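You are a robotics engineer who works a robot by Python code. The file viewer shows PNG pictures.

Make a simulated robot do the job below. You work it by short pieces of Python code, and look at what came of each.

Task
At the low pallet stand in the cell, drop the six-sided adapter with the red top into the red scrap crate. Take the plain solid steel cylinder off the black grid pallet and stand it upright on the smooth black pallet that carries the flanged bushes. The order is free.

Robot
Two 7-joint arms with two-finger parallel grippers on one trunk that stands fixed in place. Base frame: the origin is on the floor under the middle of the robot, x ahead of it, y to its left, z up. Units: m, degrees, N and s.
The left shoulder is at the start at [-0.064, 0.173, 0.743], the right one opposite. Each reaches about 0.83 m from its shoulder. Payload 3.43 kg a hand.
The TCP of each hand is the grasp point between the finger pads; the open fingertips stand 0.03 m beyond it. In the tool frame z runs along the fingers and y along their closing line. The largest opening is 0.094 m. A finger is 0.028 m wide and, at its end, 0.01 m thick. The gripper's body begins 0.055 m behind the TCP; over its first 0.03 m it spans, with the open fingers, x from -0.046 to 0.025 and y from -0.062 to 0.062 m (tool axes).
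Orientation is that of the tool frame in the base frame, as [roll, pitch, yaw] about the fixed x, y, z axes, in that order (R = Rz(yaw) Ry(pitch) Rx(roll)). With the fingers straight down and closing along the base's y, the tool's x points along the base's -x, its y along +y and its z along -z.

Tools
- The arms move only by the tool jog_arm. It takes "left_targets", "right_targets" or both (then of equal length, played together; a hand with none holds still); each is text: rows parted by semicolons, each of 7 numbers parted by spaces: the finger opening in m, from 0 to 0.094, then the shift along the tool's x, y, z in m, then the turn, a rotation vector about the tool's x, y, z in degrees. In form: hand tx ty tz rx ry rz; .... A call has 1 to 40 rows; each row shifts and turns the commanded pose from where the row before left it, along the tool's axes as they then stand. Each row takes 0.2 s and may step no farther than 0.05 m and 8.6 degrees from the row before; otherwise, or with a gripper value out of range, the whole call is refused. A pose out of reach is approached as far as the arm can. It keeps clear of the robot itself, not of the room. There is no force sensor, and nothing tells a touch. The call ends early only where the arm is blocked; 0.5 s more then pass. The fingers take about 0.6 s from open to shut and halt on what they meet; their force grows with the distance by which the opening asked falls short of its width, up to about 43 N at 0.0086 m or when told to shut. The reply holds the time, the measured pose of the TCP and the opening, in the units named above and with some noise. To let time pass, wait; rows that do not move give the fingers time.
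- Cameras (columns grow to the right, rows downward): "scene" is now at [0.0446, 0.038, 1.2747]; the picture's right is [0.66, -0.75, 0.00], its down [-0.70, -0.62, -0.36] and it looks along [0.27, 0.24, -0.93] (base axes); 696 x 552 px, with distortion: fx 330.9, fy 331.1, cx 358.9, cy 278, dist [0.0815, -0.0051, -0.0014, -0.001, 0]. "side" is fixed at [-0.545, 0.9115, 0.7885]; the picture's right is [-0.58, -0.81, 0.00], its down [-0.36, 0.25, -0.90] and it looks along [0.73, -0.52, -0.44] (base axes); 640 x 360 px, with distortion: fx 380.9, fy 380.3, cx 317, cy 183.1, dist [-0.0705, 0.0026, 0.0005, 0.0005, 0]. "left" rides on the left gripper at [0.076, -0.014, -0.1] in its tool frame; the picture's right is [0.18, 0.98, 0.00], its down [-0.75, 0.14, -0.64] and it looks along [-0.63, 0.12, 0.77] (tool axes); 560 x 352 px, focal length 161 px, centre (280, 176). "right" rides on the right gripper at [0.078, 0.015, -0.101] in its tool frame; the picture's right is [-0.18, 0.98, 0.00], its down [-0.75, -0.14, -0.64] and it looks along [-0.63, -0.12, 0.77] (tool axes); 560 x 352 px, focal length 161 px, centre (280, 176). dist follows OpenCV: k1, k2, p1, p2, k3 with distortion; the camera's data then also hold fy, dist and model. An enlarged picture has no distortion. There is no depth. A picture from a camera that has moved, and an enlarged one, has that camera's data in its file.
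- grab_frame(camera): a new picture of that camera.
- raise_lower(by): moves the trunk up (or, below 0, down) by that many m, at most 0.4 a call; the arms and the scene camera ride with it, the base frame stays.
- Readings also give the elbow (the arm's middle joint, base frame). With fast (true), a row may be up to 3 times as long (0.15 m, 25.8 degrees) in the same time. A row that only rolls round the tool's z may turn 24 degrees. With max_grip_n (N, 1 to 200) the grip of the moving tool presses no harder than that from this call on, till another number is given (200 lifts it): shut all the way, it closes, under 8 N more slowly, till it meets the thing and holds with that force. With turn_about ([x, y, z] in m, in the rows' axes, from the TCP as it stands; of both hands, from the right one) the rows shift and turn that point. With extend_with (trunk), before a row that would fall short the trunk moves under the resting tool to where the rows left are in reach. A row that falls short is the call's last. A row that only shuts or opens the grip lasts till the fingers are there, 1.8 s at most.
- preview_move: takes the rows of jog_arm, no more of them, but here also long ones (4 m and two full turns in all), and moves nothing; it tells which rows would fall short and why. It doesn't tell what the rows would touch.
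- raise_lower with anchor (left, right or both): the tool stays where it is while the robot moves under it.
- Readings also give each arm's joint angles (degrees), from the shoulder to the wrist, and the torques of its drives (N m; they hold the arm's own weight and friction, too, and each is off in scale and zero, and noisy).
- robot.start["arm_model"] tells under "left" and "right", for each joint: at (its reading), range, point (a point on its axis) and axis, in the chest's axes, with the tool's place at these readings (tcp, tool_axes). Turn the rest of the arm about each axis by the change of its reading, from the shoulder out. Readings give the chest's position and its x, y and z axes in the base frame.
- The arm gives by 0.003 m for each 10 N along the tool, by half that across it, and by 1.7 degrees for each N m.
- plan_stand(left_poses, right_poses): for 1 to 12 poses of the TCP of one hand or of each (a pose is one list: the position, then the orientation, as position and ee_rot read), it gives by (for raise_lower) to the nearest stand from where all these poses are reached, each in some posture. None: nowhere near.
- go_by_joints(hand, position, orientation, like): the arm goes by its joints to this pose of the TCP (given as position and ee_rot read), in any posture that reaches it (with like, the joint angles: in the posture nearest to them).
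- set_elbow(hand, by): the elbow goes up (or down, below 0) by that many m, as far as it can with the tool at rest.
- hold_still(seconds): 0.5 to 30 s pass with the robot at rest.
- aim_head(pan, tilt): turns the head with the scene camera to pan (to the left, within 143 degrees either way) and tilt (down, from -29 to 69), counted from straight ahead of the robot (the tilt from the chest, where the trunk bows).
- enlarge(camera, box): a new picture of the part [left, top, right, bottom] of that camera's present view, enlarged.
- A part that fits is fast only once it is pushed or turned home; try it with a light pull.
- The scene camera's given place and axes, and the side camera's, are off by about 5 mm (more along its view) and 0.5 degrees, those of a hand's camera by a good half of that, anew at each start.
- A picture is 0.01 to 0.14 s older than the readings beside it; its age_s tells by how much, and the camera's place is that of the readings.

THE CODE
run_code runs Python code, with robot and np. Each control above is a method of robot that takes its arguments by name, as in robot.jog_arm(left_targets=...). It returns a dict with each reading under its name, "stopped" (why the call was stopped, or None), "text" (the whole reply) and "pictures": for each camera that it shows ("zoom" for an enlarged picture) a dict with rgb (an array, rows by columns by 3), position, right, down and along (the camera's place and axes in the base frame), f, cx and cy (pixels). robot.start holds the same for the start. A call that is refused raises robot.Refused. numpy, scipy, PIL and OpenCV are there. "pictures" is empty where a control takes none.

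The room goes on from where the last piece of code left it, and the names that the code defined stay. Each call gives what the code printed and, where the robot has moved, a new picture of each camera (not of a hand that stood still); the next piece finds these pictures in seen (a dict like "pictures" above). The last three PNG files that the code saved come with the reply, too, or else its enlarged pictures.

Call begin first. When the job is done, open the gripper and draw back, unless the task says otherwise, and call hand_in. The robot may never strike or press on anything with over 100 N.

Request:
begin()

```text
The code runs in /workdir/runs/start0.
t: 0.0
left_position: [0.3094, 0.4183, 0.6568]
left_ee_rot: [-179.9, 0.0, 180.0]
left_gripper_width: 0.0942
left_joint angles: [18.5, 6.7, -7.8, 97.6, -12.5, 54.7, -23.3]
left_joint torques: [-2.97, -11.27, 0.78, -4.32, -0.1, -0.13, -0.11]
left_elbow: [0.0702, 0.3067, 1.0056]
right_position: [0.3648, 0.0031, 0.5946]
right_ee_rot: [180.0, 0.0, -180.0]
right_gripper_width: 0.0941
right_joint angles: [-44.8, 34.9, -22.2, 96.7, -15.7, 47.5, 34.6]
right_joint torques: [-6.43, -13.52, 2.13, -4.27, 0.04, 0.04, -0.05]
right_elbow: [0.1566, -0.1282, 0.9756]
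trunk travel left (down, up): [-0.025, 0.31]
chest position: [-0.0933, -0.0, 0.7516]
chest axes: [[0.9701, 0.0, -0.2426], [0.0, 1.0, 0.0], [0.2426, 0.0, 0.9701]]
head pan, tilt: [41.6, 68.8]
at 0 s; pictures: scene, right, left, side
```

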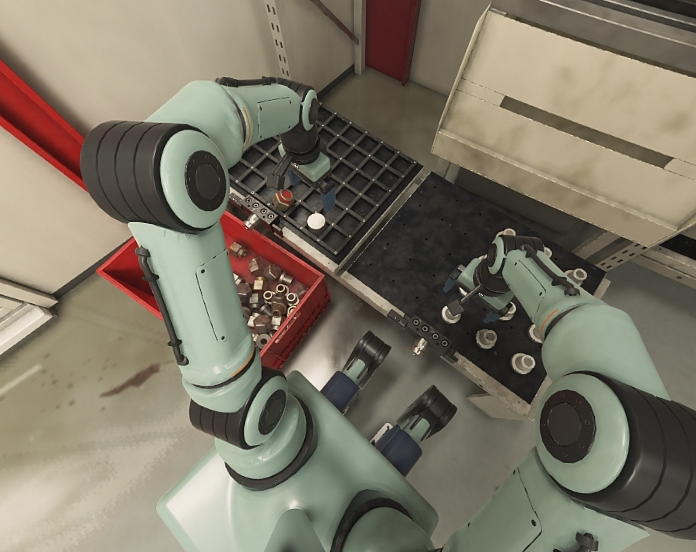

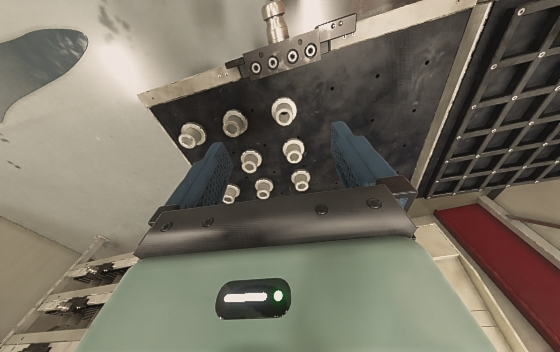

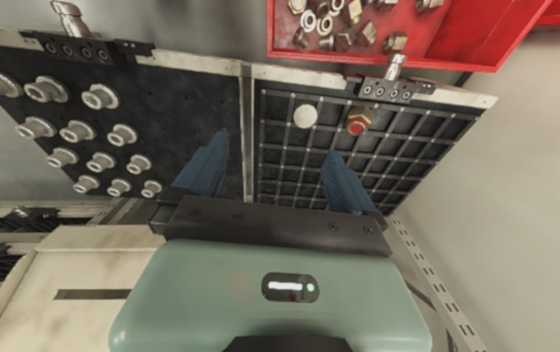

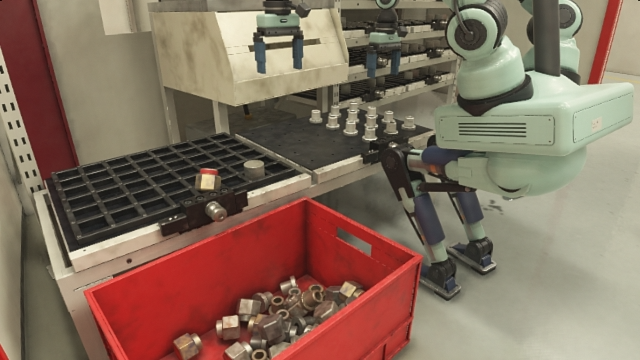

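```python
import numpy as np
from PIL import Image
print(robot.start.keys())
for k,v in robot.start['pictures'].items():
    print(k,{a:b for a,b in v.items() if a!='rgb'})
print(robot.start['arm_model'])
z1=robot.enlarge(camera='side',box=[160,130,300,230])
z2=robot.enlarge(camera='scene',box=[240,160,360,260])
z3=robot.enlarge(camera='left',box=[270,70,410,160])
for z in (z1,z2,z3):
    print({a:(b if a!='rgb' else b.shape) for a,b in z['pictures']['zoom'].items()})
```

```text
dict_keys(['stopped', 'text', 't', 'left_position', 'left_ee_rot', 'left_gripper_width', 'left_joint angles', 'left_joint torques', 'left_elbow', 'right_position', 'right_ee_rot', 'right_gripper_width', 'right_joint angles', 'right_joint torques', 'right_elbow', 'trunk travel left (down, up)', 'chest position', 'chest axes', 'head pan, tilt', 'pictures', 'arm_model'])
scene {'position': array([0.0446, 0.038 , 1.2747]), 'right': array([ 0.6641, -0.7476,  0.    ]), 'down': array([-0.6968, -0.619 , -0.3624]), 'along': array([ 0.2709,  0.2407, -0.932 ]), 'f': 330.9, 'cx': 358.9, 'cy': 278.0, 'fy': 331.1, 'dist': array([ 0.0815, -0.0051, -0.0014, -0.001 ,  0.    ]), 'model': 'radial', 'age_s': 0.095}
right {'position': array([0.2837, 0.0174, 0.6964]), 'right': array([1.848e-01, 9.828e-01, 1.000e-04]), 'down': array([ 0.7536, -0.1419,  0.6417]), 'along': array([ 0.6308, -0.1186, -0.767 ]), 'f': 160.6, 'cx': 280.0, 'cy': 176.0, 'age_s': 0.099}
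left {'position': array([0.2329, 0.4044, 0.7563]), 'right': array([-1.835e-01,  9.830e-01, -4.000e-04]), 'down': array([0.7537, 0.141 , 0.642 ]), 'along': array([ 0.6311,  0.1175, -0.7668]), 'f': 160.6, 'cx': 280.0, 'cy': 176.0, 'age_s': 0.085}
side {'position': array([-0.545 ,  0.9115,  0.7885]), 'right': array([-0.5799, -0.8147,  0.    ]), 'down': array([-0.3578,  0.2547, -0.8984]), 'along': array([ 0.7319, -0.521 , -0.4392]), 'f': 380.9, 'cx': 317.0, 'cy': 183.1, 'fy': 380.3, 'dist': array([-0.0705,  0.0026,  0.0005,  0.0005,  0.    ]), 'model': 'radial', 'age_s': 0.094}
{'left': {'at': [18.53, 6.69, -7.84, 97.56, -12.47, 54.68, -23.3], 'range': [[-129.0, 129.0], [-84.0, 118.0], [-147.0, 147.0], [2.0, 147.0], [-164.0, 164.0], [-115.0, 115.0], [-172.0, 172.0]], 'point': [[0.03, 0.1192, -0.1485], [0.03, 0.1734, 0.0], [0.0407, 0.2097, 0.089], [0.0972, 0.3078, 0.2875], [0.1878, 0.3535, 0.2826], [0.3633, 0.4189, 0.2059], [0.3803, 0.4189, 0.138]], 'axis': [[0.0, 0.3429, 0.9394], [-0.3178, 0.8907, -0.3251], [-0.1105, -0.3754, -0.9203], [-0.4433, 0.8473, -0.2924], [-0.8673, -0.323, 0.3788], [-0.3839, 0.9184, -0.0958], [-0.2428, -0.0003, 0.9701]], 'slides': [False, False, False, False, False, False, False], 'tcp': [0.4131, 0.4189, 0.007], 'tool_axes': [[-0.9701, -0.0001, -0.2428], [-0.0002, 1.0, 0.0003], [0.2428, 0.0003, -0.9701]]}, 'right': {'at': [-44.79, 34.86, -22.18, 96.71, -15.71, 47.45, 34.61], 'range': [[-129.0, 129.0], [-84.0, 118.0], [-147.0, 147.0], [2.0, 147.0], [-164.0, 164.0], [-115.0, 115.0], [-172.0, 172.0]], 'point': [[0.03, -0.1192, -0.1485], [0.03, -0.1734, 0.0], [0.0692, -0.1641, 0.0879], [0.1893, -0.1269, 0.2787], [0.2786, -0.0818, 0.2605], [0.4309, 0.0029, 0.1576], [0.4478, 0.0029, 0.0896]], 'axis': [[0.0, 0.3429, -0.9394], [-0.7046, 0.6666, 0.2433], [0.4056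, 0.0969, 0.9089], [-0.4326, 0.8963, 0.0975], [0.7523, 0.4184, -0.5089], [-0.551, 0.8231, -0.1377], [0.2426, 0.0, -0.9701]], 'slides': [False, False, False, False, False, False, False], 'tcp': [0.4806, 0.0029, -0.0413], 'tool_axes': [[-0.9701, 0.0001, -0.2426], [0.0001, 1.0, 0.0], [0.2426, 0.0, -0.9701]]}}
{'position': array([-0.545 ,  0.9115,  0.7885]), 'right': array([-0.5799, -0.8147,  0.    ]), 'down': array([-0.3578,  0.2547, -0.8984]), 'along': array([ 0.7319, -0.521 , -0.4392]), 'f': 1343.8, 'cx': 630.9, 'cy': 190.3, 'age_s': 0.094, 'rgb': (358, 640, 3)}
{'position': array([0.0446, 0.038 , 1.2747]), 'right': array([ 0.6641, -0.7476,  0.    ]), 'down': array([-0.6968, -0.619 , -0.3624]), 'along': array([ 0.2709,  0.2407, -0.932 ]), 'f': 1839.2, 'cx': 671.4, 'cy': 647.7, 'age_s': 0.095, 'rgb': (549, 696, 3)}
{'position': array([0.2329, 0.4044, 0.7563]), 'right': array([-1.835e-01,  9.830e-01, -4.000e-04]), 'down': array([0.7537, 0.141 , 0.642 ]), 'along': array([ 0.6311,  0.1175, -0.7668]), 'f': 628.0, 'cx': 45.3, 'cy': 414.6, 'age_s': 0.085, 'rgb': (352, 560, 3)}
at 0 s; pictures: 002_zoom.png, 003_zoom.png, 004_zoom.png
```

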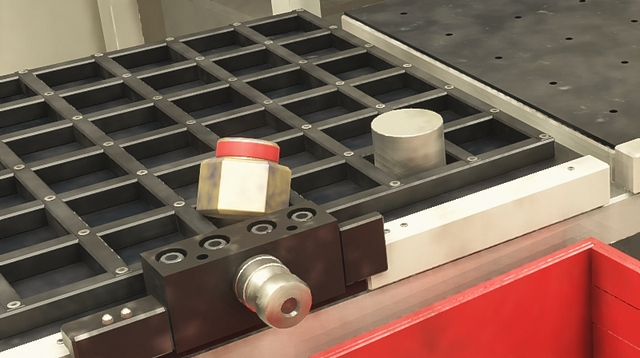

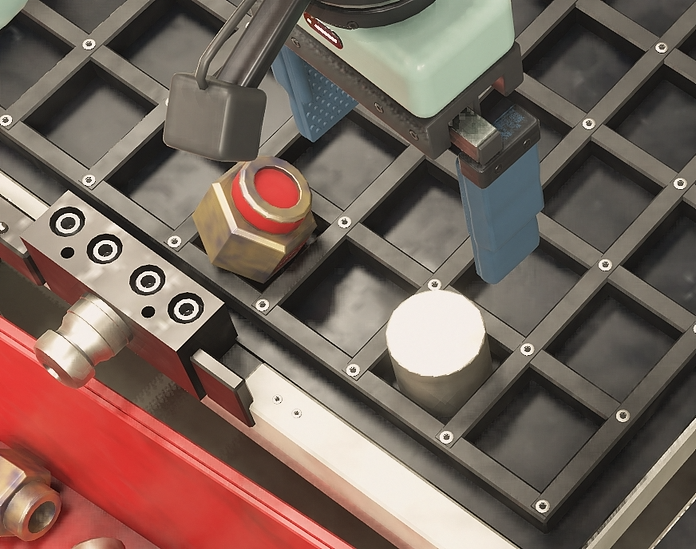

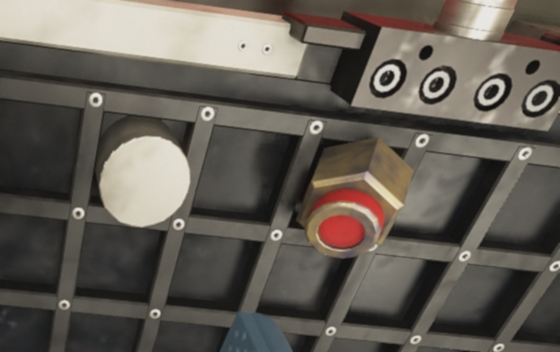

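```python
import cv2
from scipy.spatial.transform import Rotation as Rot
np.set_printoptions(precision=4,suppress=True)
def ray(c,u,v):
    if 'dist' in c and c.get('dist') is not None:
        K=np.array([[c['f'],0,c['cx']],[0,c.get('fy',c['f']),c['cy']],[0,0,1]])
        p=cv2.undistortPoints(np.array([[[u,v]]],float),K,np.array(c['dist']))[0,0]
        x,y=p
    else:
        x=(u-c['cx'])/c['f'];y=(v-c['cy'])/c['f']
    d=np.array(c['along'])+x*np.array(c['right'])+y*np.array(c['down'])
    return np.array(c['position']),d/np.linalg.norm(d)
def tri(*obs):
    A=np.zeros((3,3));b=np.zeros(3);rs=[]
    for c,u,v in obs:
        o,d=ray(c,u,v);M=np.eye(3)-np.outer(d,d);A+=M;b+=M@o;rs.append((o,M))
    p=np.linalg.solve(A,b)
    return p,[round(float(np.linalg.norm(M@(p-o))),4) for o,M in rs]
def onz(c,u,v,z):
    o,d=ray(c,u,v);return o+d*(z-o[2])/d[2]
def proj(c,p):
    q=np.array(p)-c['position'];x=q@c['right']/(q@c['along']);y=q@c['down']/(q@c['along'])
    if 'dist' in c:
        k1,k2,p1,p2,k3=c['dist'];r2=x*x+y*y;s=1+k1*r2+k2*r2*r2
        x,y=x*s+2*p1*x*y+p2*(r2+2*x*x),y*s+p1*(r2+2*y*y)+2*p2*x*y
    return np.array([c['cx']+c['f']*x,c['cy']+c.get('fy',c['f'])*y])
S,C,L=[z['pictures']['zoom'] for z in (z1,z2,z3)]
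print('cyl top',tri((S,407,122),(C,436,333),(L,144,181)))
print('ad top',tri((S,248,142),(C,277,188),(L,342,230)))
print('screw a',tri((S,395,183),(C,352,370),(L,207,113)))
print('screw b',tri((S,472,159),(C,446,437),(L,96,99)))
print('screw c',tri((S,349,153),(C,434,285),(L,179,224)))
print('screw d',tri((C,527,349),(L,78,213)))
print('screw e',tri((C,262,305),(L,316,127)))
print('screw f',tri((C,174,241),(L,422,141)))
print('screw g',tri((C,344,222),(L,276,235)))
print('block1',tri((S,171,257),(C,67,221),(L,541,99)))
print('block4',tri((S,303,215),(C,184,308),(L,388,79)))
```

```text
cyl top (array([0.3567, 0.4905, 0.3729]), [0.0039, 0.0062, 0.0025])
ad top (array([0.3598, 0.6174, 0.3865]), [0.003, 0.0067, 0.0037])
screw a (array([0.3179, 0.5234, 0.344 ]), [0.0044, 0.0065, 0.0027])
screw b (array([0.3227, 0.4538, 0.3439]), [0.0047, 0.0059, 0.0017])
screw c (array([0.3894, 0.5284, 0.344 ]), [0.0043, 0.0063, 0.0022])
screw d (array([0.388 , 0.4542, 0.3651]), [0.0023, 0.0023])
screw e (array([0.3005, 0.5635, 0.404 ]), [0.0014, 0.0014])
screw f (array([0.2947, 0.6213, 0.4115]), [0.004, 0.004])
screw g (array([0.3613, 0.5632, 0.4125]), [0.0023, 0.0023])
block1 (array([0.2726, 0.7092, 0.3588]), [0.0043, 0.0079, 0.0038])
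block4 (array([0.278 , 0.6142, 0.3602]), [0.0051, 0.0075, 0.0031])
at 0 s; pictures: none, as the robot has not moved
```

```python
st=dict(robot.start)
def upd(r):
    global st
    for k,v in r.items():
        if k not in('pictures',): st[k]=v
    return r
def pose(h):
    return np.array(st[h+'_position']),Rot.from_euler('xyz',st[h+'_ee_rot'],degrees=True).as_matrix()
def Rdown(yaw=0):
    return Rot.from_euler('xyz',[180,0,180+yaw],degrees=True).as_matrix()
def rows(h,p1,R1,g,step=0.03,astep=6,frm=None):
    p0,R0=pose(h) if frm is None else frm
    p1=np.array(p1,float)
    if R1 is None:R1=R0
    rv=Rot.from_matrix(R0.T@R1).as_rotvec()
    n=int(max(1,np.ceil(np.linalg.norm(p1-p0)/step),np.ceil(np.degrees(np.linalg.norm(rv))/astep)))
    out=[];R=R0.copy();dR=Rot.from_rotvec(rv/n).as_matrix()
    for i in range(n):
        t=R.T@((p1-p0)/n)
        out.append('%.4f %.5f %.5f %.5f %.4f %.4f %.4f'%(g,*t,*np.degrees(rv/n)))
        R=R@dR
    return out
def show(h,r):
    print(h,'t',r.get('t'),'pos',r[h+'_position'],'rot',r[h+'_ee_rot'],'w',r[h+'_gripper_width'],'stopped',r['stopped'])
def move(h,p1,R1,g,step=0.03,astep=6,**kw):
    rs=rows(h,p1,R1,g,step,astep)
    assert len(rs)<=40
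    r=upd(robot.jog_arm(**{h+'_targets':';'.join(rs)},**kw));show(h,r);return r
def prev(h,p1,R1,g=0.094):
    r=robot.preview_move(**{h+'_targets':';'.join(rows(h,p1,R1,g,0.04,8))});print(r['text'])
P=robot.start['pictures']
print('cab corner',tri((P['side'],241,105),(P['scene'],432,152)))
print(robot.plan_stand(left_poses=[[0.357,0.49,0.36,180,0,180],[0.36,0.617,0.36,180,0,180],[0.40,0.24,0.36,180,0,180],[0.1,0.6,0.35,180,0,180]])['text'])
prev('left',[0.357,0.52,0.48],Rdown())
prev('left',[0.357,0.49,0.36],Rdown())
prev('left',[0.36,0.617,0.36],Rdown())
```

```text
cab corner (array([0.7382, 0.3507, 0.4446]), [0.0116, 0.0116])
by: None
every row is in reach
every row is in reach
left hand would fall short: row 10 (row 10: the arm is stretched; short by 0.022 m and 0.0 degrees; no clear posture reaches the last pose from here; it does with the tool turned by [21.0, -21.0, 0.0] degrees about the base axes; with extend_with the robot looks for a place from which the rows are in reach)
at 0 s; pictures: scene, side
```

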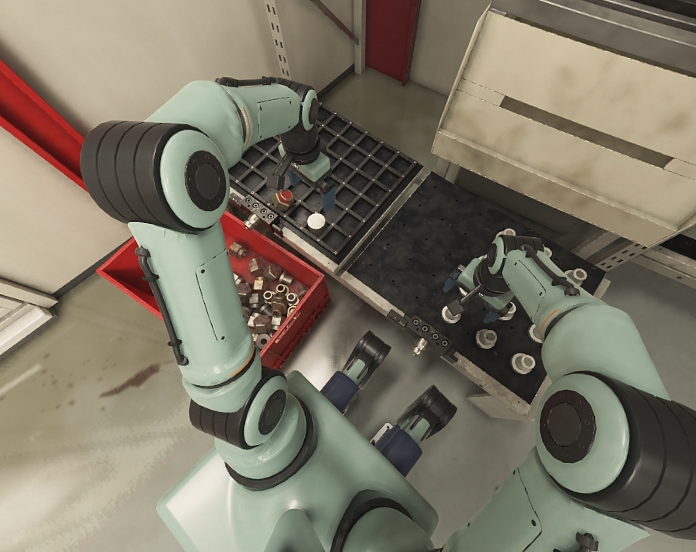

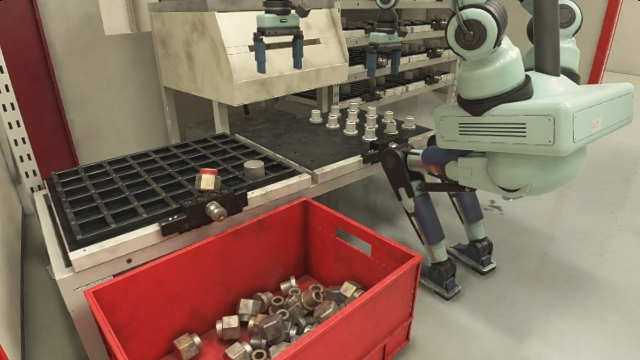

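```python
r=move('left',[0.357,0.50,0.48],Rdown(),0.094)
A1=robot.grab_frame(camera='left')['pictures']['left']
print({a:b for a,b in A1.items() if a!='rgb'})
zA=robot.enlarge(camera='left',box=[200,40,440,190])['pictures']['zoom']
print(r['text'])
```

```text
left t 2.0 pos [0.3571, 0.5013, 0.4826] rot [-179.9, 0.0, 180.0] w 0.0942 stopped None
{'position': array([0.2794, 0.4864, 0.5807]), 'right': array([-0.1844,  0.9829, -0.0027]), 'down': array([0.7536, 0.1432, 0.6415]), 'along': array([ 0.6309,  0.1162, -0.7671]), 'f': 160.6, 'cx': 280.0, 'cy': 176.0, 'age_s': 0.11}
t: 2.0
left_position: [0.3571, 0.5013, 0.4826]
left_ee_rot: [-179.9, 0.0, 180.0]
left_gripper_width: 0.0942
left_joint angles: [30.3, 37.5, -7.3, 74.6, -4.4, 45.1, -35.2]
left_joint torques: [-3.42, -15.14, 0.05, -3.91, -0.13, -0.19, -0.06]
left_elbow: [0.1654, 0.3652, 0.8719]
right_position: [0.3648, 0.003, 0.5946]
right_ee_rot: [180.0, 0.0, -180.0]
right_gripper_width: 0.0941
right_joint angles: [-44.8, 34.8, -22.2, 96.7, -15.7, 47.4, 34.6]
right_joint torques: [-6.41, -13.31, 2.08, -4.35, 0.06, 0.04, -0.05]
right_elbow: [0.157, -0.1244, 0.9754]
left joints allow a turn about the tool's z of: [160.0, -240.0]
trunk travel left (down, up): [-0.025, 0.31]
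chest position: [-0.0933, -0.0, 0.7516]
chest axes: [[0.9701, 0.0, -0.2426], [0.0, 1.0, 0.0], [0.2426, 0.0, 0.9701]]
head pan, tilt: [41.6, 68.8]
at 2 s; pictures: scene, left, side, 012_zoom.png
```

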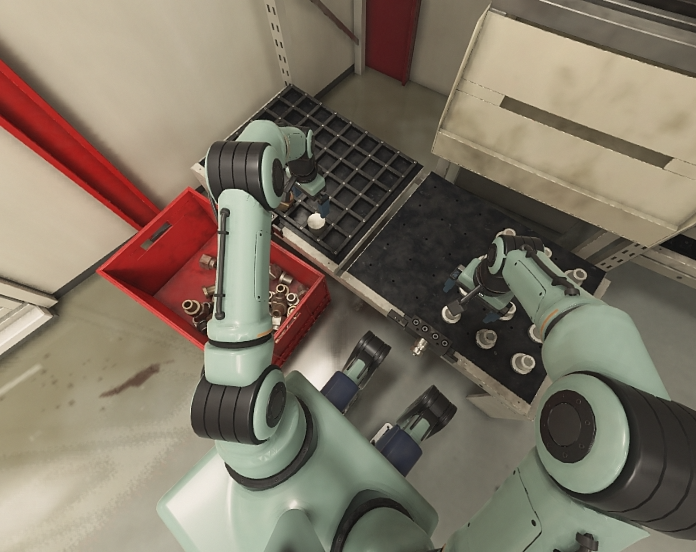

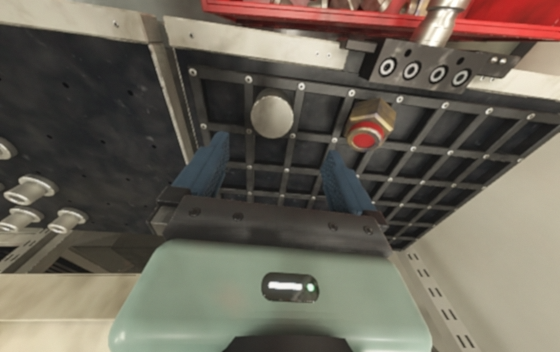

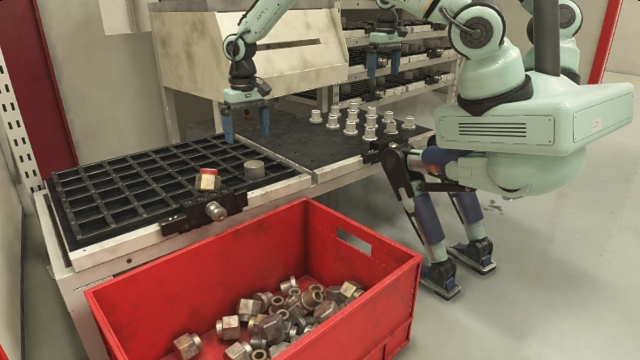

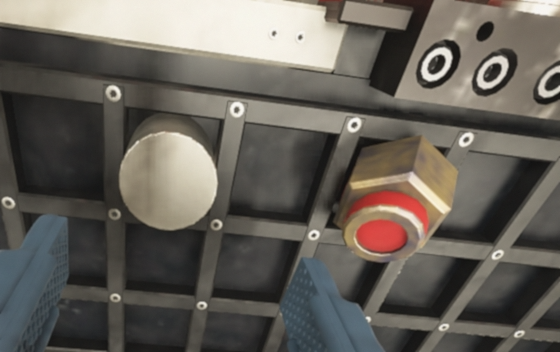

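```python
r=move('left',[0.357,0.60,0.48],Rdown(),0.094)
B1=robot.grab_frame(camera='left')['pictures']['left']
zB=robot.enlarge(camera='left',box=[130,30,370,180])['pictures']['zoom']
zB2=robot.enlarge(camera='left',box=[230,70,350,160])['pictures']['zoom']
zS=robot.enlarge(camera='side',box=[180,150,240,205])['pictures']['zoom']
```

```text
left t 3.5 pos [0.3586, 0.5996, 0.4779] rot [-179.8, 0.0, 180.0] w 0.0942 stopped None
at 4 s; pictures: scene, left, side, 016_zoom.png, 017_zoom.png, 018_zoom.png
```

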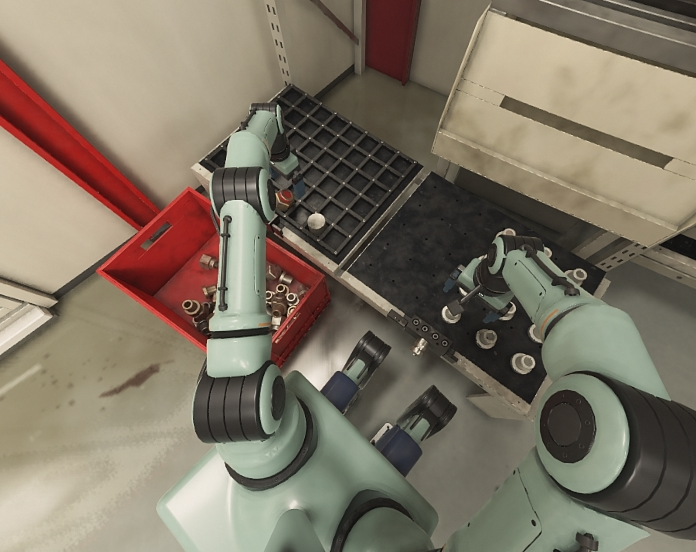

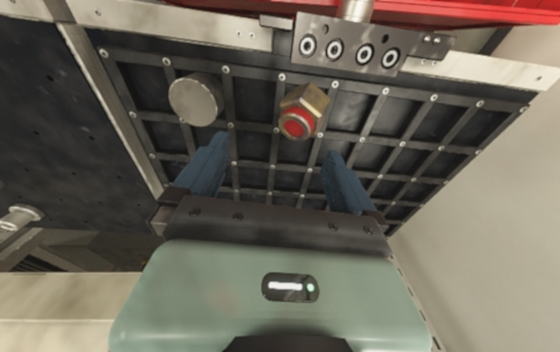

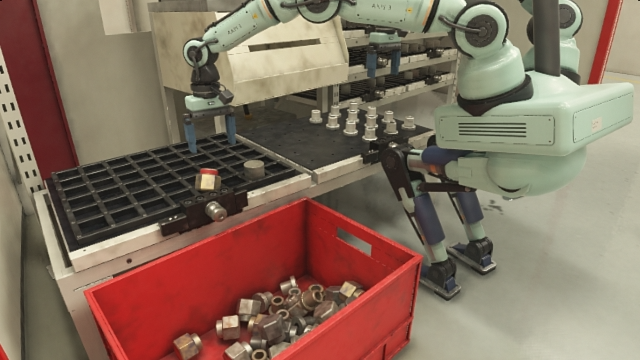

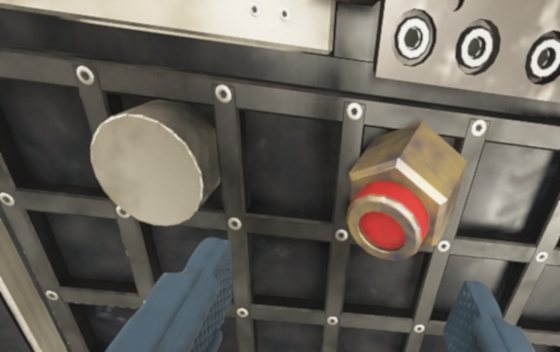

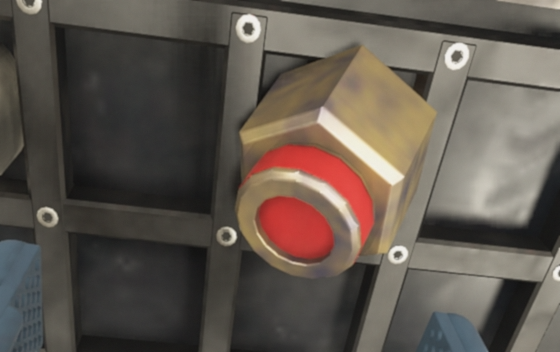

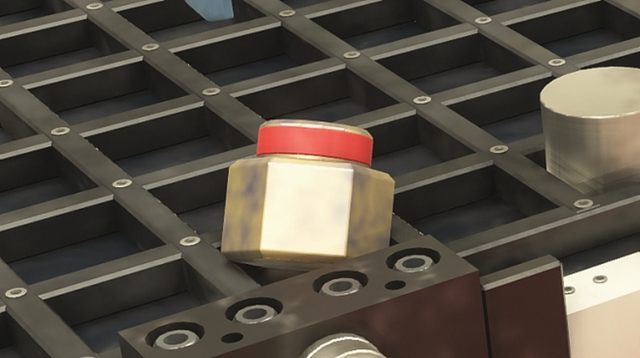

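```python
print('cyl top',tri((zA,168,180),(zB,147,170)))
print('screw b',tri((zA,113,93),(zB,85,74),(L,96,99)))
print('screw a',tri((zA,236,109),(zB,223,93),(L,207,113)))
print('screw e',tri((zA,354,125),(zB,354,110),(L,316,127)))
print('screw f',tri((zA,466,139),(zB,479,127),(L,422,141)))
print('screw c',tri((zA,216,225),(zB,234,224),(L,179,224)))
print('screw g',tri((zA,314,235),(zB,342,235),(L,276,235)))
print('block4',tri((zA,437,64),(zB,414,38),(L,388,79)))
print('ad top',tri((zA,379,233),(zB,384,227),(L,341,229)))
print('hex corner top near',tri((zA,412,171),(zB2,322,114),(L,369,174)))
print('hex corner bot near',tri((zA,420,136),(zB2,361,45),(L,379,139)))
print('hex corner top left',tri((zA,349,183),(zB2,241,135),(L,313,184)))
print('hex corner top right',tri((zA,449,202),(zB2,401,180),(L,403,201)))
print('hex corner bot right',tri((zA,458,170),(zB2,437,114),(L,412,171)))
def up(c,name,s=2):
    Image.fromarray(c['rgb']).resize((c['rgb'].shape[1]*s,c['rgb'].shape[0]*s),Image.LANCZOS).save(name)
up(zA,'a.png');up(zB2,'b.png');up(C,'c.png')
```

```text
cyl top (array([0.3564, 0.4894, 0.3667]), [0.0001, 0.0001])
screw b (array([0.3238, 0.4525, 0.3389]), [0.0006, 0.0006, 0.0002])
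screw a (array([0.3192, 0.5223, 0.3376]), [0.0003, 0.0004, 0.0001])
screw e (array([0.3142, 0.5925, 0.338 ]), [0.0005, 0.0007, 0.0003])
screw f (array([0.3094, 0.6631, 0.3372]), [0.0, 0.0007, 0.0006])
screw c (array([0.3907, 0.5275, 0.3391]), [0.0004, 0.0001, 0.0002])
screw g (array([0.3868, 0.5985, 0.336 ]), [0.0004, 0.0003, 0.0003])
block4 (array([0.2787, 0.6135, 0.3548]), [0.0003, 0.0005, 0.0006])
ad top (array([0.3607, 0.6184, 0.3757]), [0.0004, 0.0007, 0.0004])
hex corner top near (array([0.3252, 0.617 , 0.3772]), [0.0013, 0.0007, 0.0008])
hex corner bot near (array([0.3112, 0.6284, 0.3486]), [0.0006, 0.0008, 0.0007])
hex corner top left (array([0.3414, 0.5955, 0.3595]), [0.0006, 0.0004, 0.0009])
hex corner top right (array([0.3372, 0.6459, 0.3783]), [0.0018, 0.0024, 0.0006])
hex corner bot right (array([0.3245, 0.6584, 0.352 ]), [0.0007, 0.0002, 0.0008])
at 4 s; pictures: a.png, b.png, c.png
```

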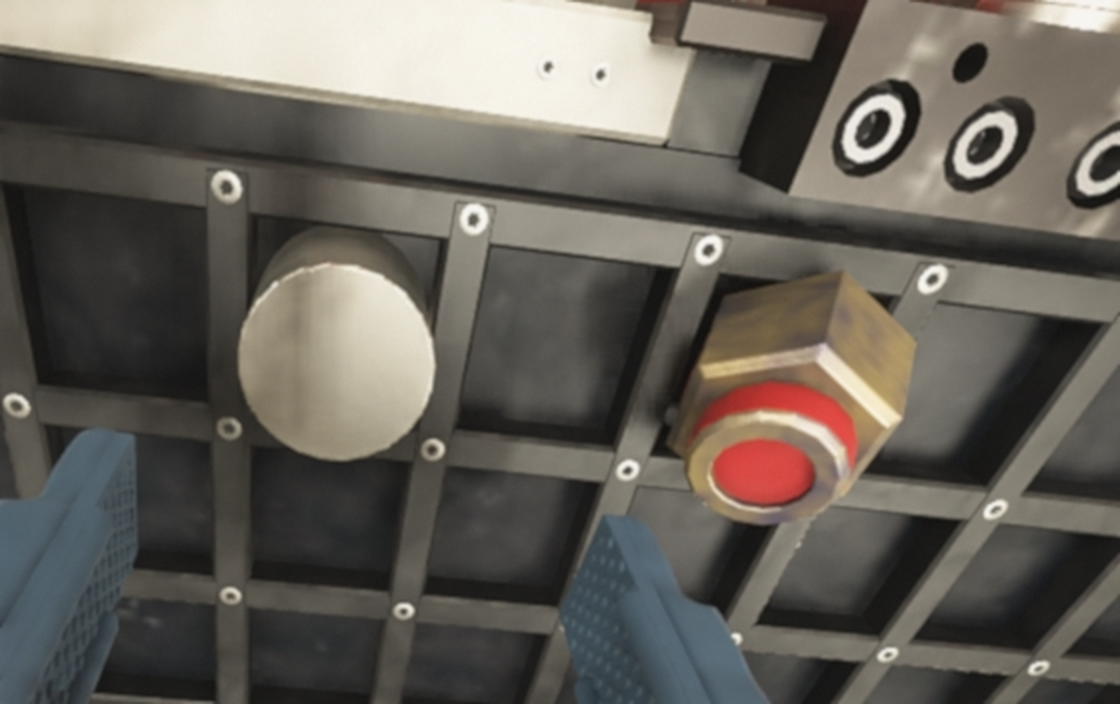

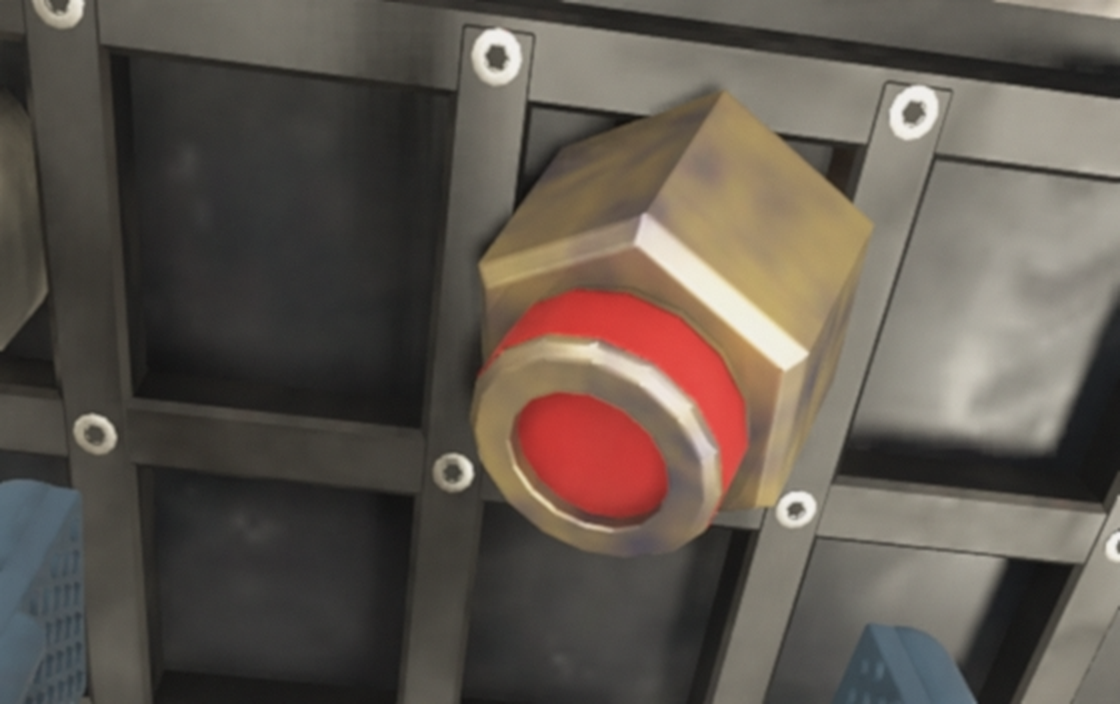

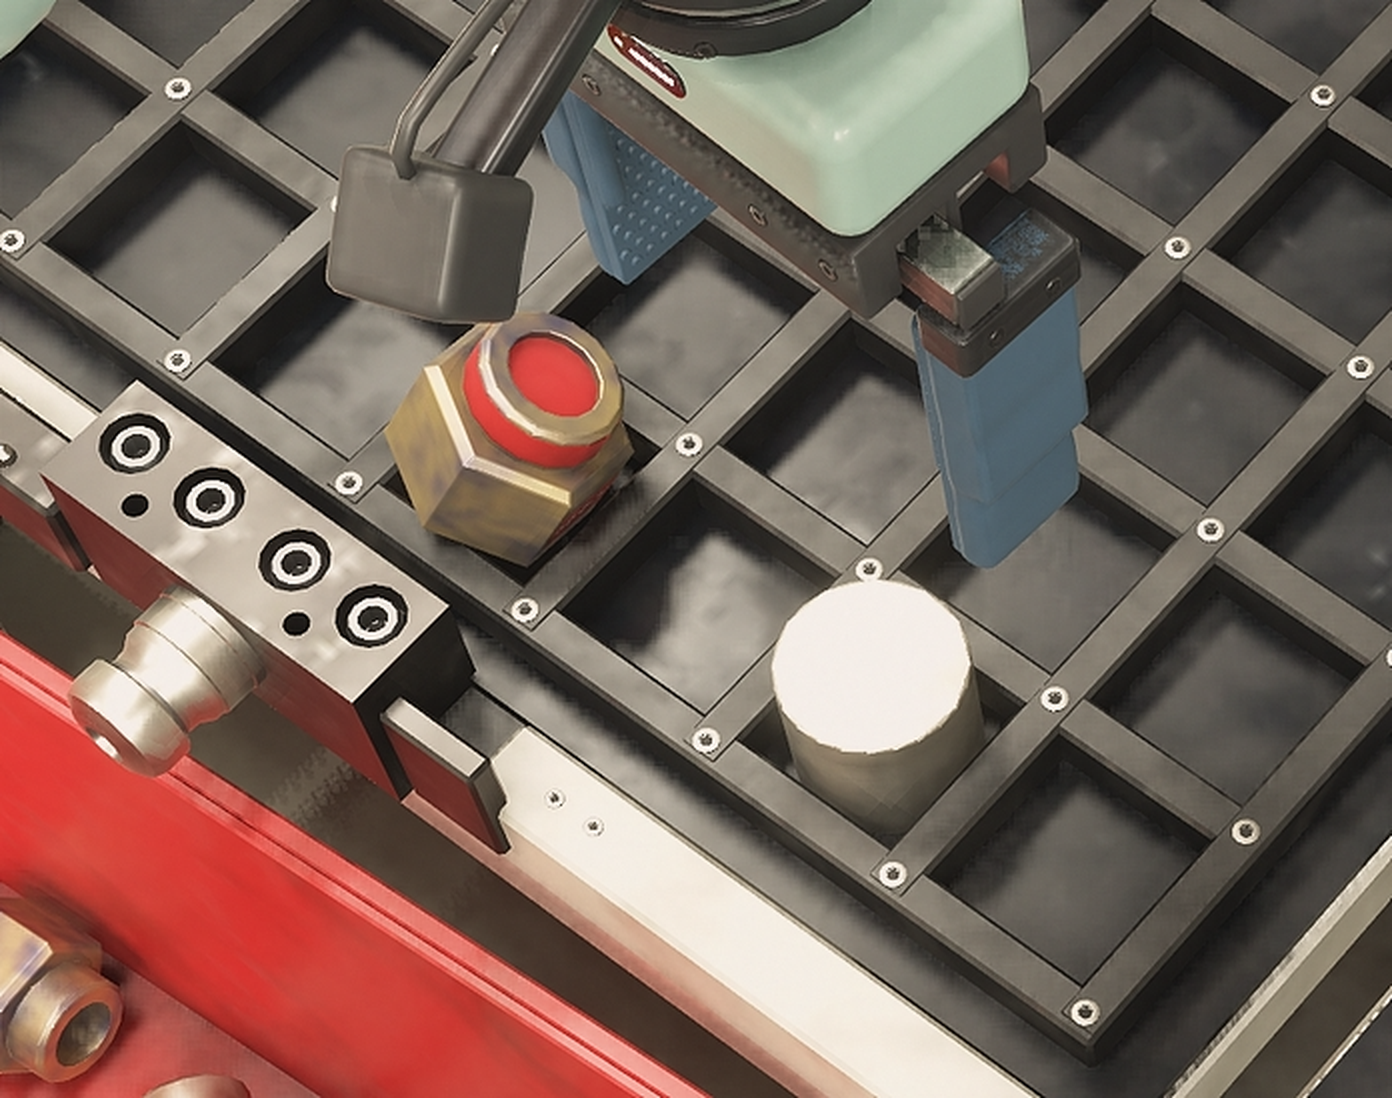

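```python
from scipy.optimize import least_squares
obs=[]
for (k,t,u,v) in [(0,1,644,213),(0,0,722,90),(-1,1,480,265),(-1,0,562,152),(1,1,807,352),(1,0,874,226)]: obs.append(('B',k,t,u/2,v/2))
for (k,t,u,v) in [(0,1,821,345),(0,0,841,270),(-1,1,699,364),(-1,0,724,298),(1,1,901,419),(1,0,915,345)]: obs.append(('A',k,t,u/2,v/2))
for (k,t,u,v) in [(0,1,463,466),(0,0,424,528),(-1,1,569,503),(-1,0,528,565),(1,1,425,367),(1,0,386,432)]: obs.append(('C',k,t,u/2,v/2))
for (k,t,u,v) in [(0,1,353,168),(0,0,346,255),(-1,1,394,180),(1,1,269,163),(1,0,260,250),(2,1,228,168),(2,0,222,252)]: obs.append(('S',k,t,u,v))
cams={'A':zA,'B':zB2,'C':C,'S':zS}
def hexpt(x,k,t):
    R=Rot.from_rotvec(x[3:6]).as_matrix();a=np.pi-k*np.pi/3
    return x[:3]+R@np.array([x[6]*np.cos(a),x[6]*np.sin(a),(t-.5)*x[7]])
def res(x):
    o=[]
    for n,k,t,u,v in obs:
        c=cams[n];p=hexpt(x,k,t)
        if n=='C':p=p+x[8]*c['right']+x[9]*c['down']
        if n=='S':p=p+x[10]*c['right']+x[11]*c['down']
        d=(p-c['position'])@c['along']
        o+=list((proj(c,p)-[u,v])*d/c['f']*1000)
    return np.array(o)
f=least_squares(res,[0.35,0.62,0.355,0,0.3,0,0.033,0.03,0,0,0,0])
x=f.x;print(x,np.round(f.fun,1))
Rh=Rot.from_rotvec(x[3:6]).as_matrix();print(Rh, np.degrees(np.arccos(Rh[2,2])))
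for k in range(6):print(k,hexpt(x,k,0),hexpt(x,k,1))
hx=x.copy()
for k in range(3):
    a=np.pi-(k+.5)*np.pi/3;print('normal',k,Rh@[np.cos(a),np.sin(a),0])
# cylinder rim
pts=[onz(zA,u/2,v/2,0.3667) for u,v in [(239,356),(436,362),(330,264),(340,460),(268,290),(410,296),(265,425),(405,432)]]
pts=np.array(pts);cf=least_squares(lambda q:np.hypot(pts[:,0]-q[0],pts[:,1]-q[1])-q[2],[.357,.49,.027]);print(cf.x,cf.fun)
```

```text
[ 0.3472  0.6298  0.3505  0.4027  0.3946  0.1413  0.0322  0.034  -0.0046
 -0.01    0.0025 -0.0026] [ 0.2  0.6  0.2  0.5 -0.2  0.5 -0.2  0.1  0.1  0.5 -0.5 -0.   0.6 -0.4
  0.4 -0.  -0.2  0.3 -0.2 -0.5 -0.  -0.4 -0.2 -1.1  0.3 -0.5 -0.  -0.3
  0.4  0.5  0.   0.2 -0.3  0.1 -0.4 -0.  -0.1  0.8 -0.2  0.1 -0.1  0.2
 -0.3 -0.   0.2 -0.4  0.5 -0.4 -0.1 -0.3]
[[ 0.9146 -0.0563  0.4004]
 [ 0.2108  0.9115 -0.3533]
 [-0.3451  0.4075  0.8455]] 32.27502925389403
0 [0.311  0.629  0.3472] [0.3246 0.617  0.376 ]
1 [0.3241 0.6578 0.353 ] [0.3378 0.6458 0.3818]
2 [0.3536 0.6646 0.3419] [0.3672 0.6525 0.3707]
3 [0.3698 0.6426 0.325 ] [0.3834 0.6306 0.3538]
4 [0.3567 0.6138 0.3192] [0.3703 0.6018 0.348 ]
5 [0.3273 0.607  0.3303] [0.3409 0.595  0.3591]
normal 0 [-0.8202  0.2732  0.5026]
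normal 1 [-0.0563  0.9115  0.4075]
normal 2 [ 0.7639  0.6383 -0.0951]
[0.3591 0.4903 0.028 ] [ 0.0001  0.0002 -0.0002  0.0003 -0.0001  0.0003 -0.     -0.0005]
at 4 s; pictures: none, as the robot has not moved
```

```python
def eul(R):return list(Rot.from_matrix(R).as_euler('xyz',degrees=True))
def Rlean(yaw,lean):
    # lean>0: fingers point towards tool +y side
    return Rdown(yaw)@Rot.from_euler('x',-lean,degrees=True).as_matrix()
for lean in (0,5,10,15):
    R=Rlean(-50,lean);print(lean,R[:,2],R[:,1])
    prev('left',[0.350,0.626,0.372],R)
    print(robot.plan_stand(left_poses=[[0.350,0.626,0.372]+eul(R)])['text'])
sc=seen['scene'];sd=seen['side']
print('crate corners')
print(tri((sc,326,275),(sd,306,199)))
print(tri((sc,190,188),(sd,85,291)))
print(onz(sc,97,271,0.3),onz(sd,422,257,0.3))
print('knee',tri((sc,372,350),(sd,394,160)))
print('stud',onz(sc,416,352,0.33))
k1=robot.enlarge(camera='side',box=[330,100,510,300])
k2=robot.enlarge(camera='scene',box=[300,290,480,450])
```

```text
0 [ 0.  0. -1.] [0.766  0.6428 0.    ]
left hand would fall short: row 6, 7 (row 6: the arm is stretched; short by 0.006 m and 3.0 degrees; no clear posture reaches the last pose from here; it does with the tool turned by [30.0, -3.0, 0.0] degrees about the base axes; with extend_with the robot looks for a place from which the rows are in reach)
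by: None
5 [ 0.0668  0.056  -0.9962] [0.7631 0.6403 0.0872]
every row is in reach
by: None
10 [ 0.133   0.1116 -0.9848] [0.7544 0.633  0.1736]
every row is in reach
by: None
15 [ 0.1983  0.1664 -0.9659] [0.7399 0.6209 0.2588]
every row is in reach
by: 0.0
crate corners
(array([0.2682, 0.3802, 0.2662]), [0.0076, 0.0076])
(array([0.1927, 0.9643, 0.2702]), [0.0043, 0.0043])
[-0.1846  0.8997  0.3   ] [-0.1472  0.3576  0.3   ]
knee (array([0.1797, 0.1095, 0.3494]), [0.0017, 0.0017])
stud [0.2591 0.0144 0.33  ]
at 4 s; pictures: scene, side, 028_zoom.png, 029_zoom.png
```

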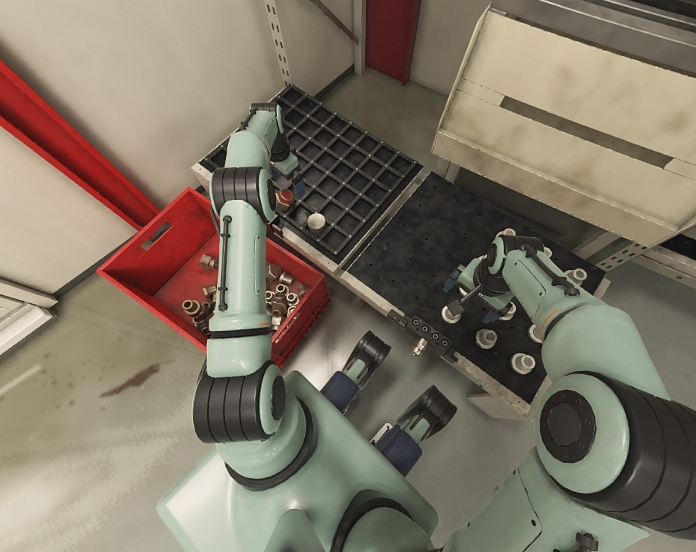

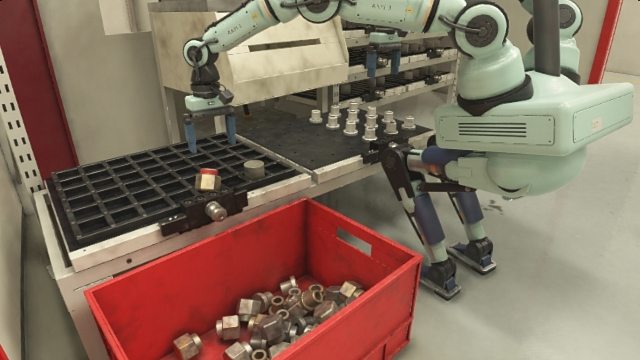

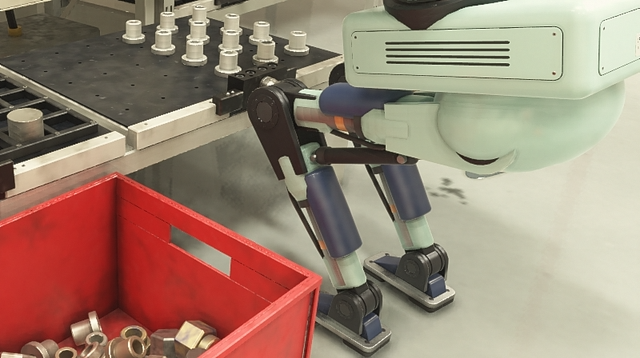

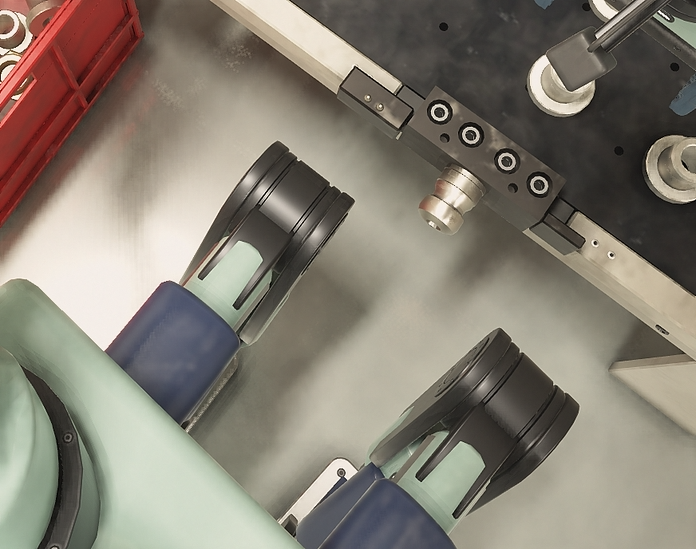

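```python
r=move('left',[0.35,0.56,0.52],Rdown(-25),0.094)
r=upd(robot.raise_lower(by=-0.022));print(r['text'])
for lean in (-5,0,3):
    R=Rlean(-50,lean);print(lean)
    prev('left',[0.350,0.626,0.372],R)
```

```text
left t 5.0 pos [0.3492, 0.559, 0.5209] rot [179.6, 0.0, 154.9] w 0.0942 stopped None
t: 6.0
left_position: [0.3491, 0.5584, 0.4989]
left_ee_rot: [179.6, 0.0, 154.9]
left_gripper_width: 0.0942
left_joint angles: [39.5, 38.0, -0.4, 64.4, -7.1, 53.9, -64.3]
left_joint torques: [-2.72, -15.61, 0.51, -4.62, -0.07, -0.23, -0.07]
left_elbow: [0.1478, 0.3863, 0.8503]
right_position: [0.364, 0.0032, 0.5722]
right_ee_rot: [180.0, 0.0, -180.0]
right_gripper_width: 0.0941
right_joint angles: [-42.3, 34.7, -18.8, 97.6, -18.6, 46.6, 37.1]
right_joint torques: [-6.02, -13.21, 2.58, -3.85, -0.02, -0.09, -0.03]
right_elbow: [0.1678, -0.1331, 0.9578]
trunk travel left (down, up): [-0.003, 0.332]
chest position: [-0.0893, 0.0, 0.7357]
chest axes: [[0.9701, 0.0, -0.2428], [0.0, 1.0, 0.0], [0.2428, 0.0, 0.9701]]
head pan, tilt: [41.6, 68.8]
-5
left hand would fall short: row 4 (row 4: the arm is stretched; short by 0.036 m and 6.0 degrees; no clear posture reaches the last pose from here; it does with the tool turned by [30.0, -3.0, -2.0] degrees about the base axes; with extend_with the robot looks for a place from which the rows are in reach)
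0
left hand would fall short: row 4 (row 4: the arm is stretched; short by 0.01 m and 2.0 degrees; no clear posture reaches the last pose from here; it does with the tool turned by [30.0, -3.0, 0.0] degrees about the base axes; with extend_with the robot looks for a place from which the rows are in reach)
3
every row is in reach
at 6 s; pictures: scene, right, left, side
```

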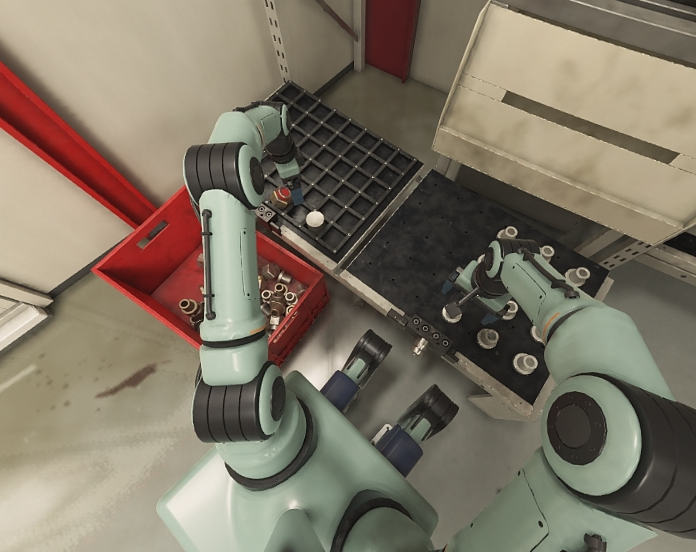

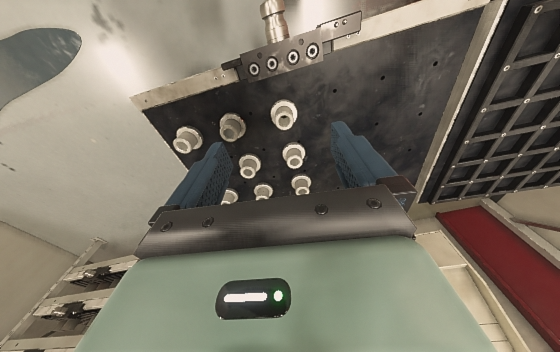

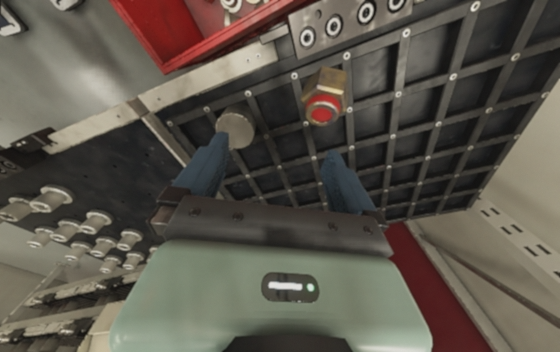

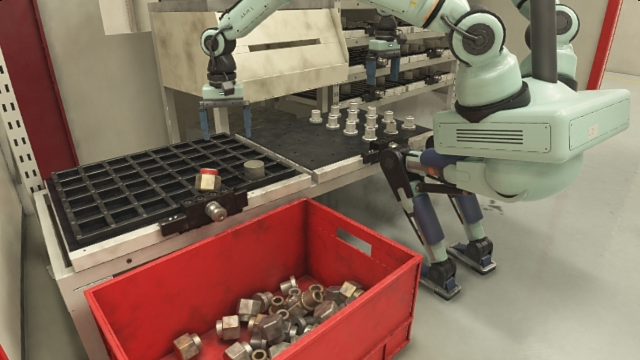

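```python
Rg=Rlean(-50,4)
pg=np.array([0.349,0.626,0.374])
r=move('left',pg-0.065*Rg[:,2],Rg,0.08,step=0.02)
r=move('left',pg-0.065*Rg[:,2],Rg,0.08,step=0.02)
print(r['text'])
zD=robot.enlarge(camera='left',box=[190,60,370,200])['pictures']['zoom']
im=zD['rgb'].copy()
for k in range(6):
    for t in (0,1):
        q=proj(zD,hexpt(hx,k,t));cv2.circle(im,tuple(int(a) for a in q),3,(0,255,0),-1)
Image.fromarray(im).resize((1120,704)).save('a.png')
zs=robot.enlarge(camera='side',box=[150,110,290,210])['pictures']['zoom'];up(zs,'b.png')
```

```text
left t 7.5 pos [0.3441, 0.6247, 0.438] rot [176.1, 0.1, 129.9] w 0.08 stopped None
left t 8.1 pos [0.3461, 0.6229, 0.4397] rot [176.0, 0.0, 130.0] w 0.08 stopped None
t: 8.1
left_position: [0.3461, 0.6229, 0.4397]
left_ee_rot: [176.0, 0.0, 130.0]
left_gripper_width: 0.08
left_joint angles: [47.8, 52.0, 6.3, 46.2, -9.7, 54.2, -94.2]
left_joint torques: [-2.58, -16.72, 0.03, -4.97, -0.16, -0.16, 0.0]
left_elbow: [0.1415, 0.4219, 0.7714]
right_position: [0.364, 0.003, 0.5718]
right_ee_rot: [180.0, 0.0, -180.0]
right_gripper_width: 0.0941
right_joint angles: [-42.2, 34.7, -18.8, 97.7, -18.6, 46.6, 37.1]
right_joint torques: [-6.43, -13.71, 2.34, -4.2, 0.03, 0.0, -0.06]
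right_elbow: [0.1658, -0.1324, 0.9548]
left joints allow a turn about the tool's z of: [90.0, -290.0]
trunk travel left (down, up): [-0.003, 0.332]
chest position: [-0.0893, 0.0, 0.7358]
chest axes: [[0.9701, 0.0, -0.2429], [0.0, 1.0, 0.0], [0.2429, 0.0, 0.9701]]
head pan, tilt: [41.6, 68.8]
at 8 s; pictures: scene, left, side, a.png, b.png
```

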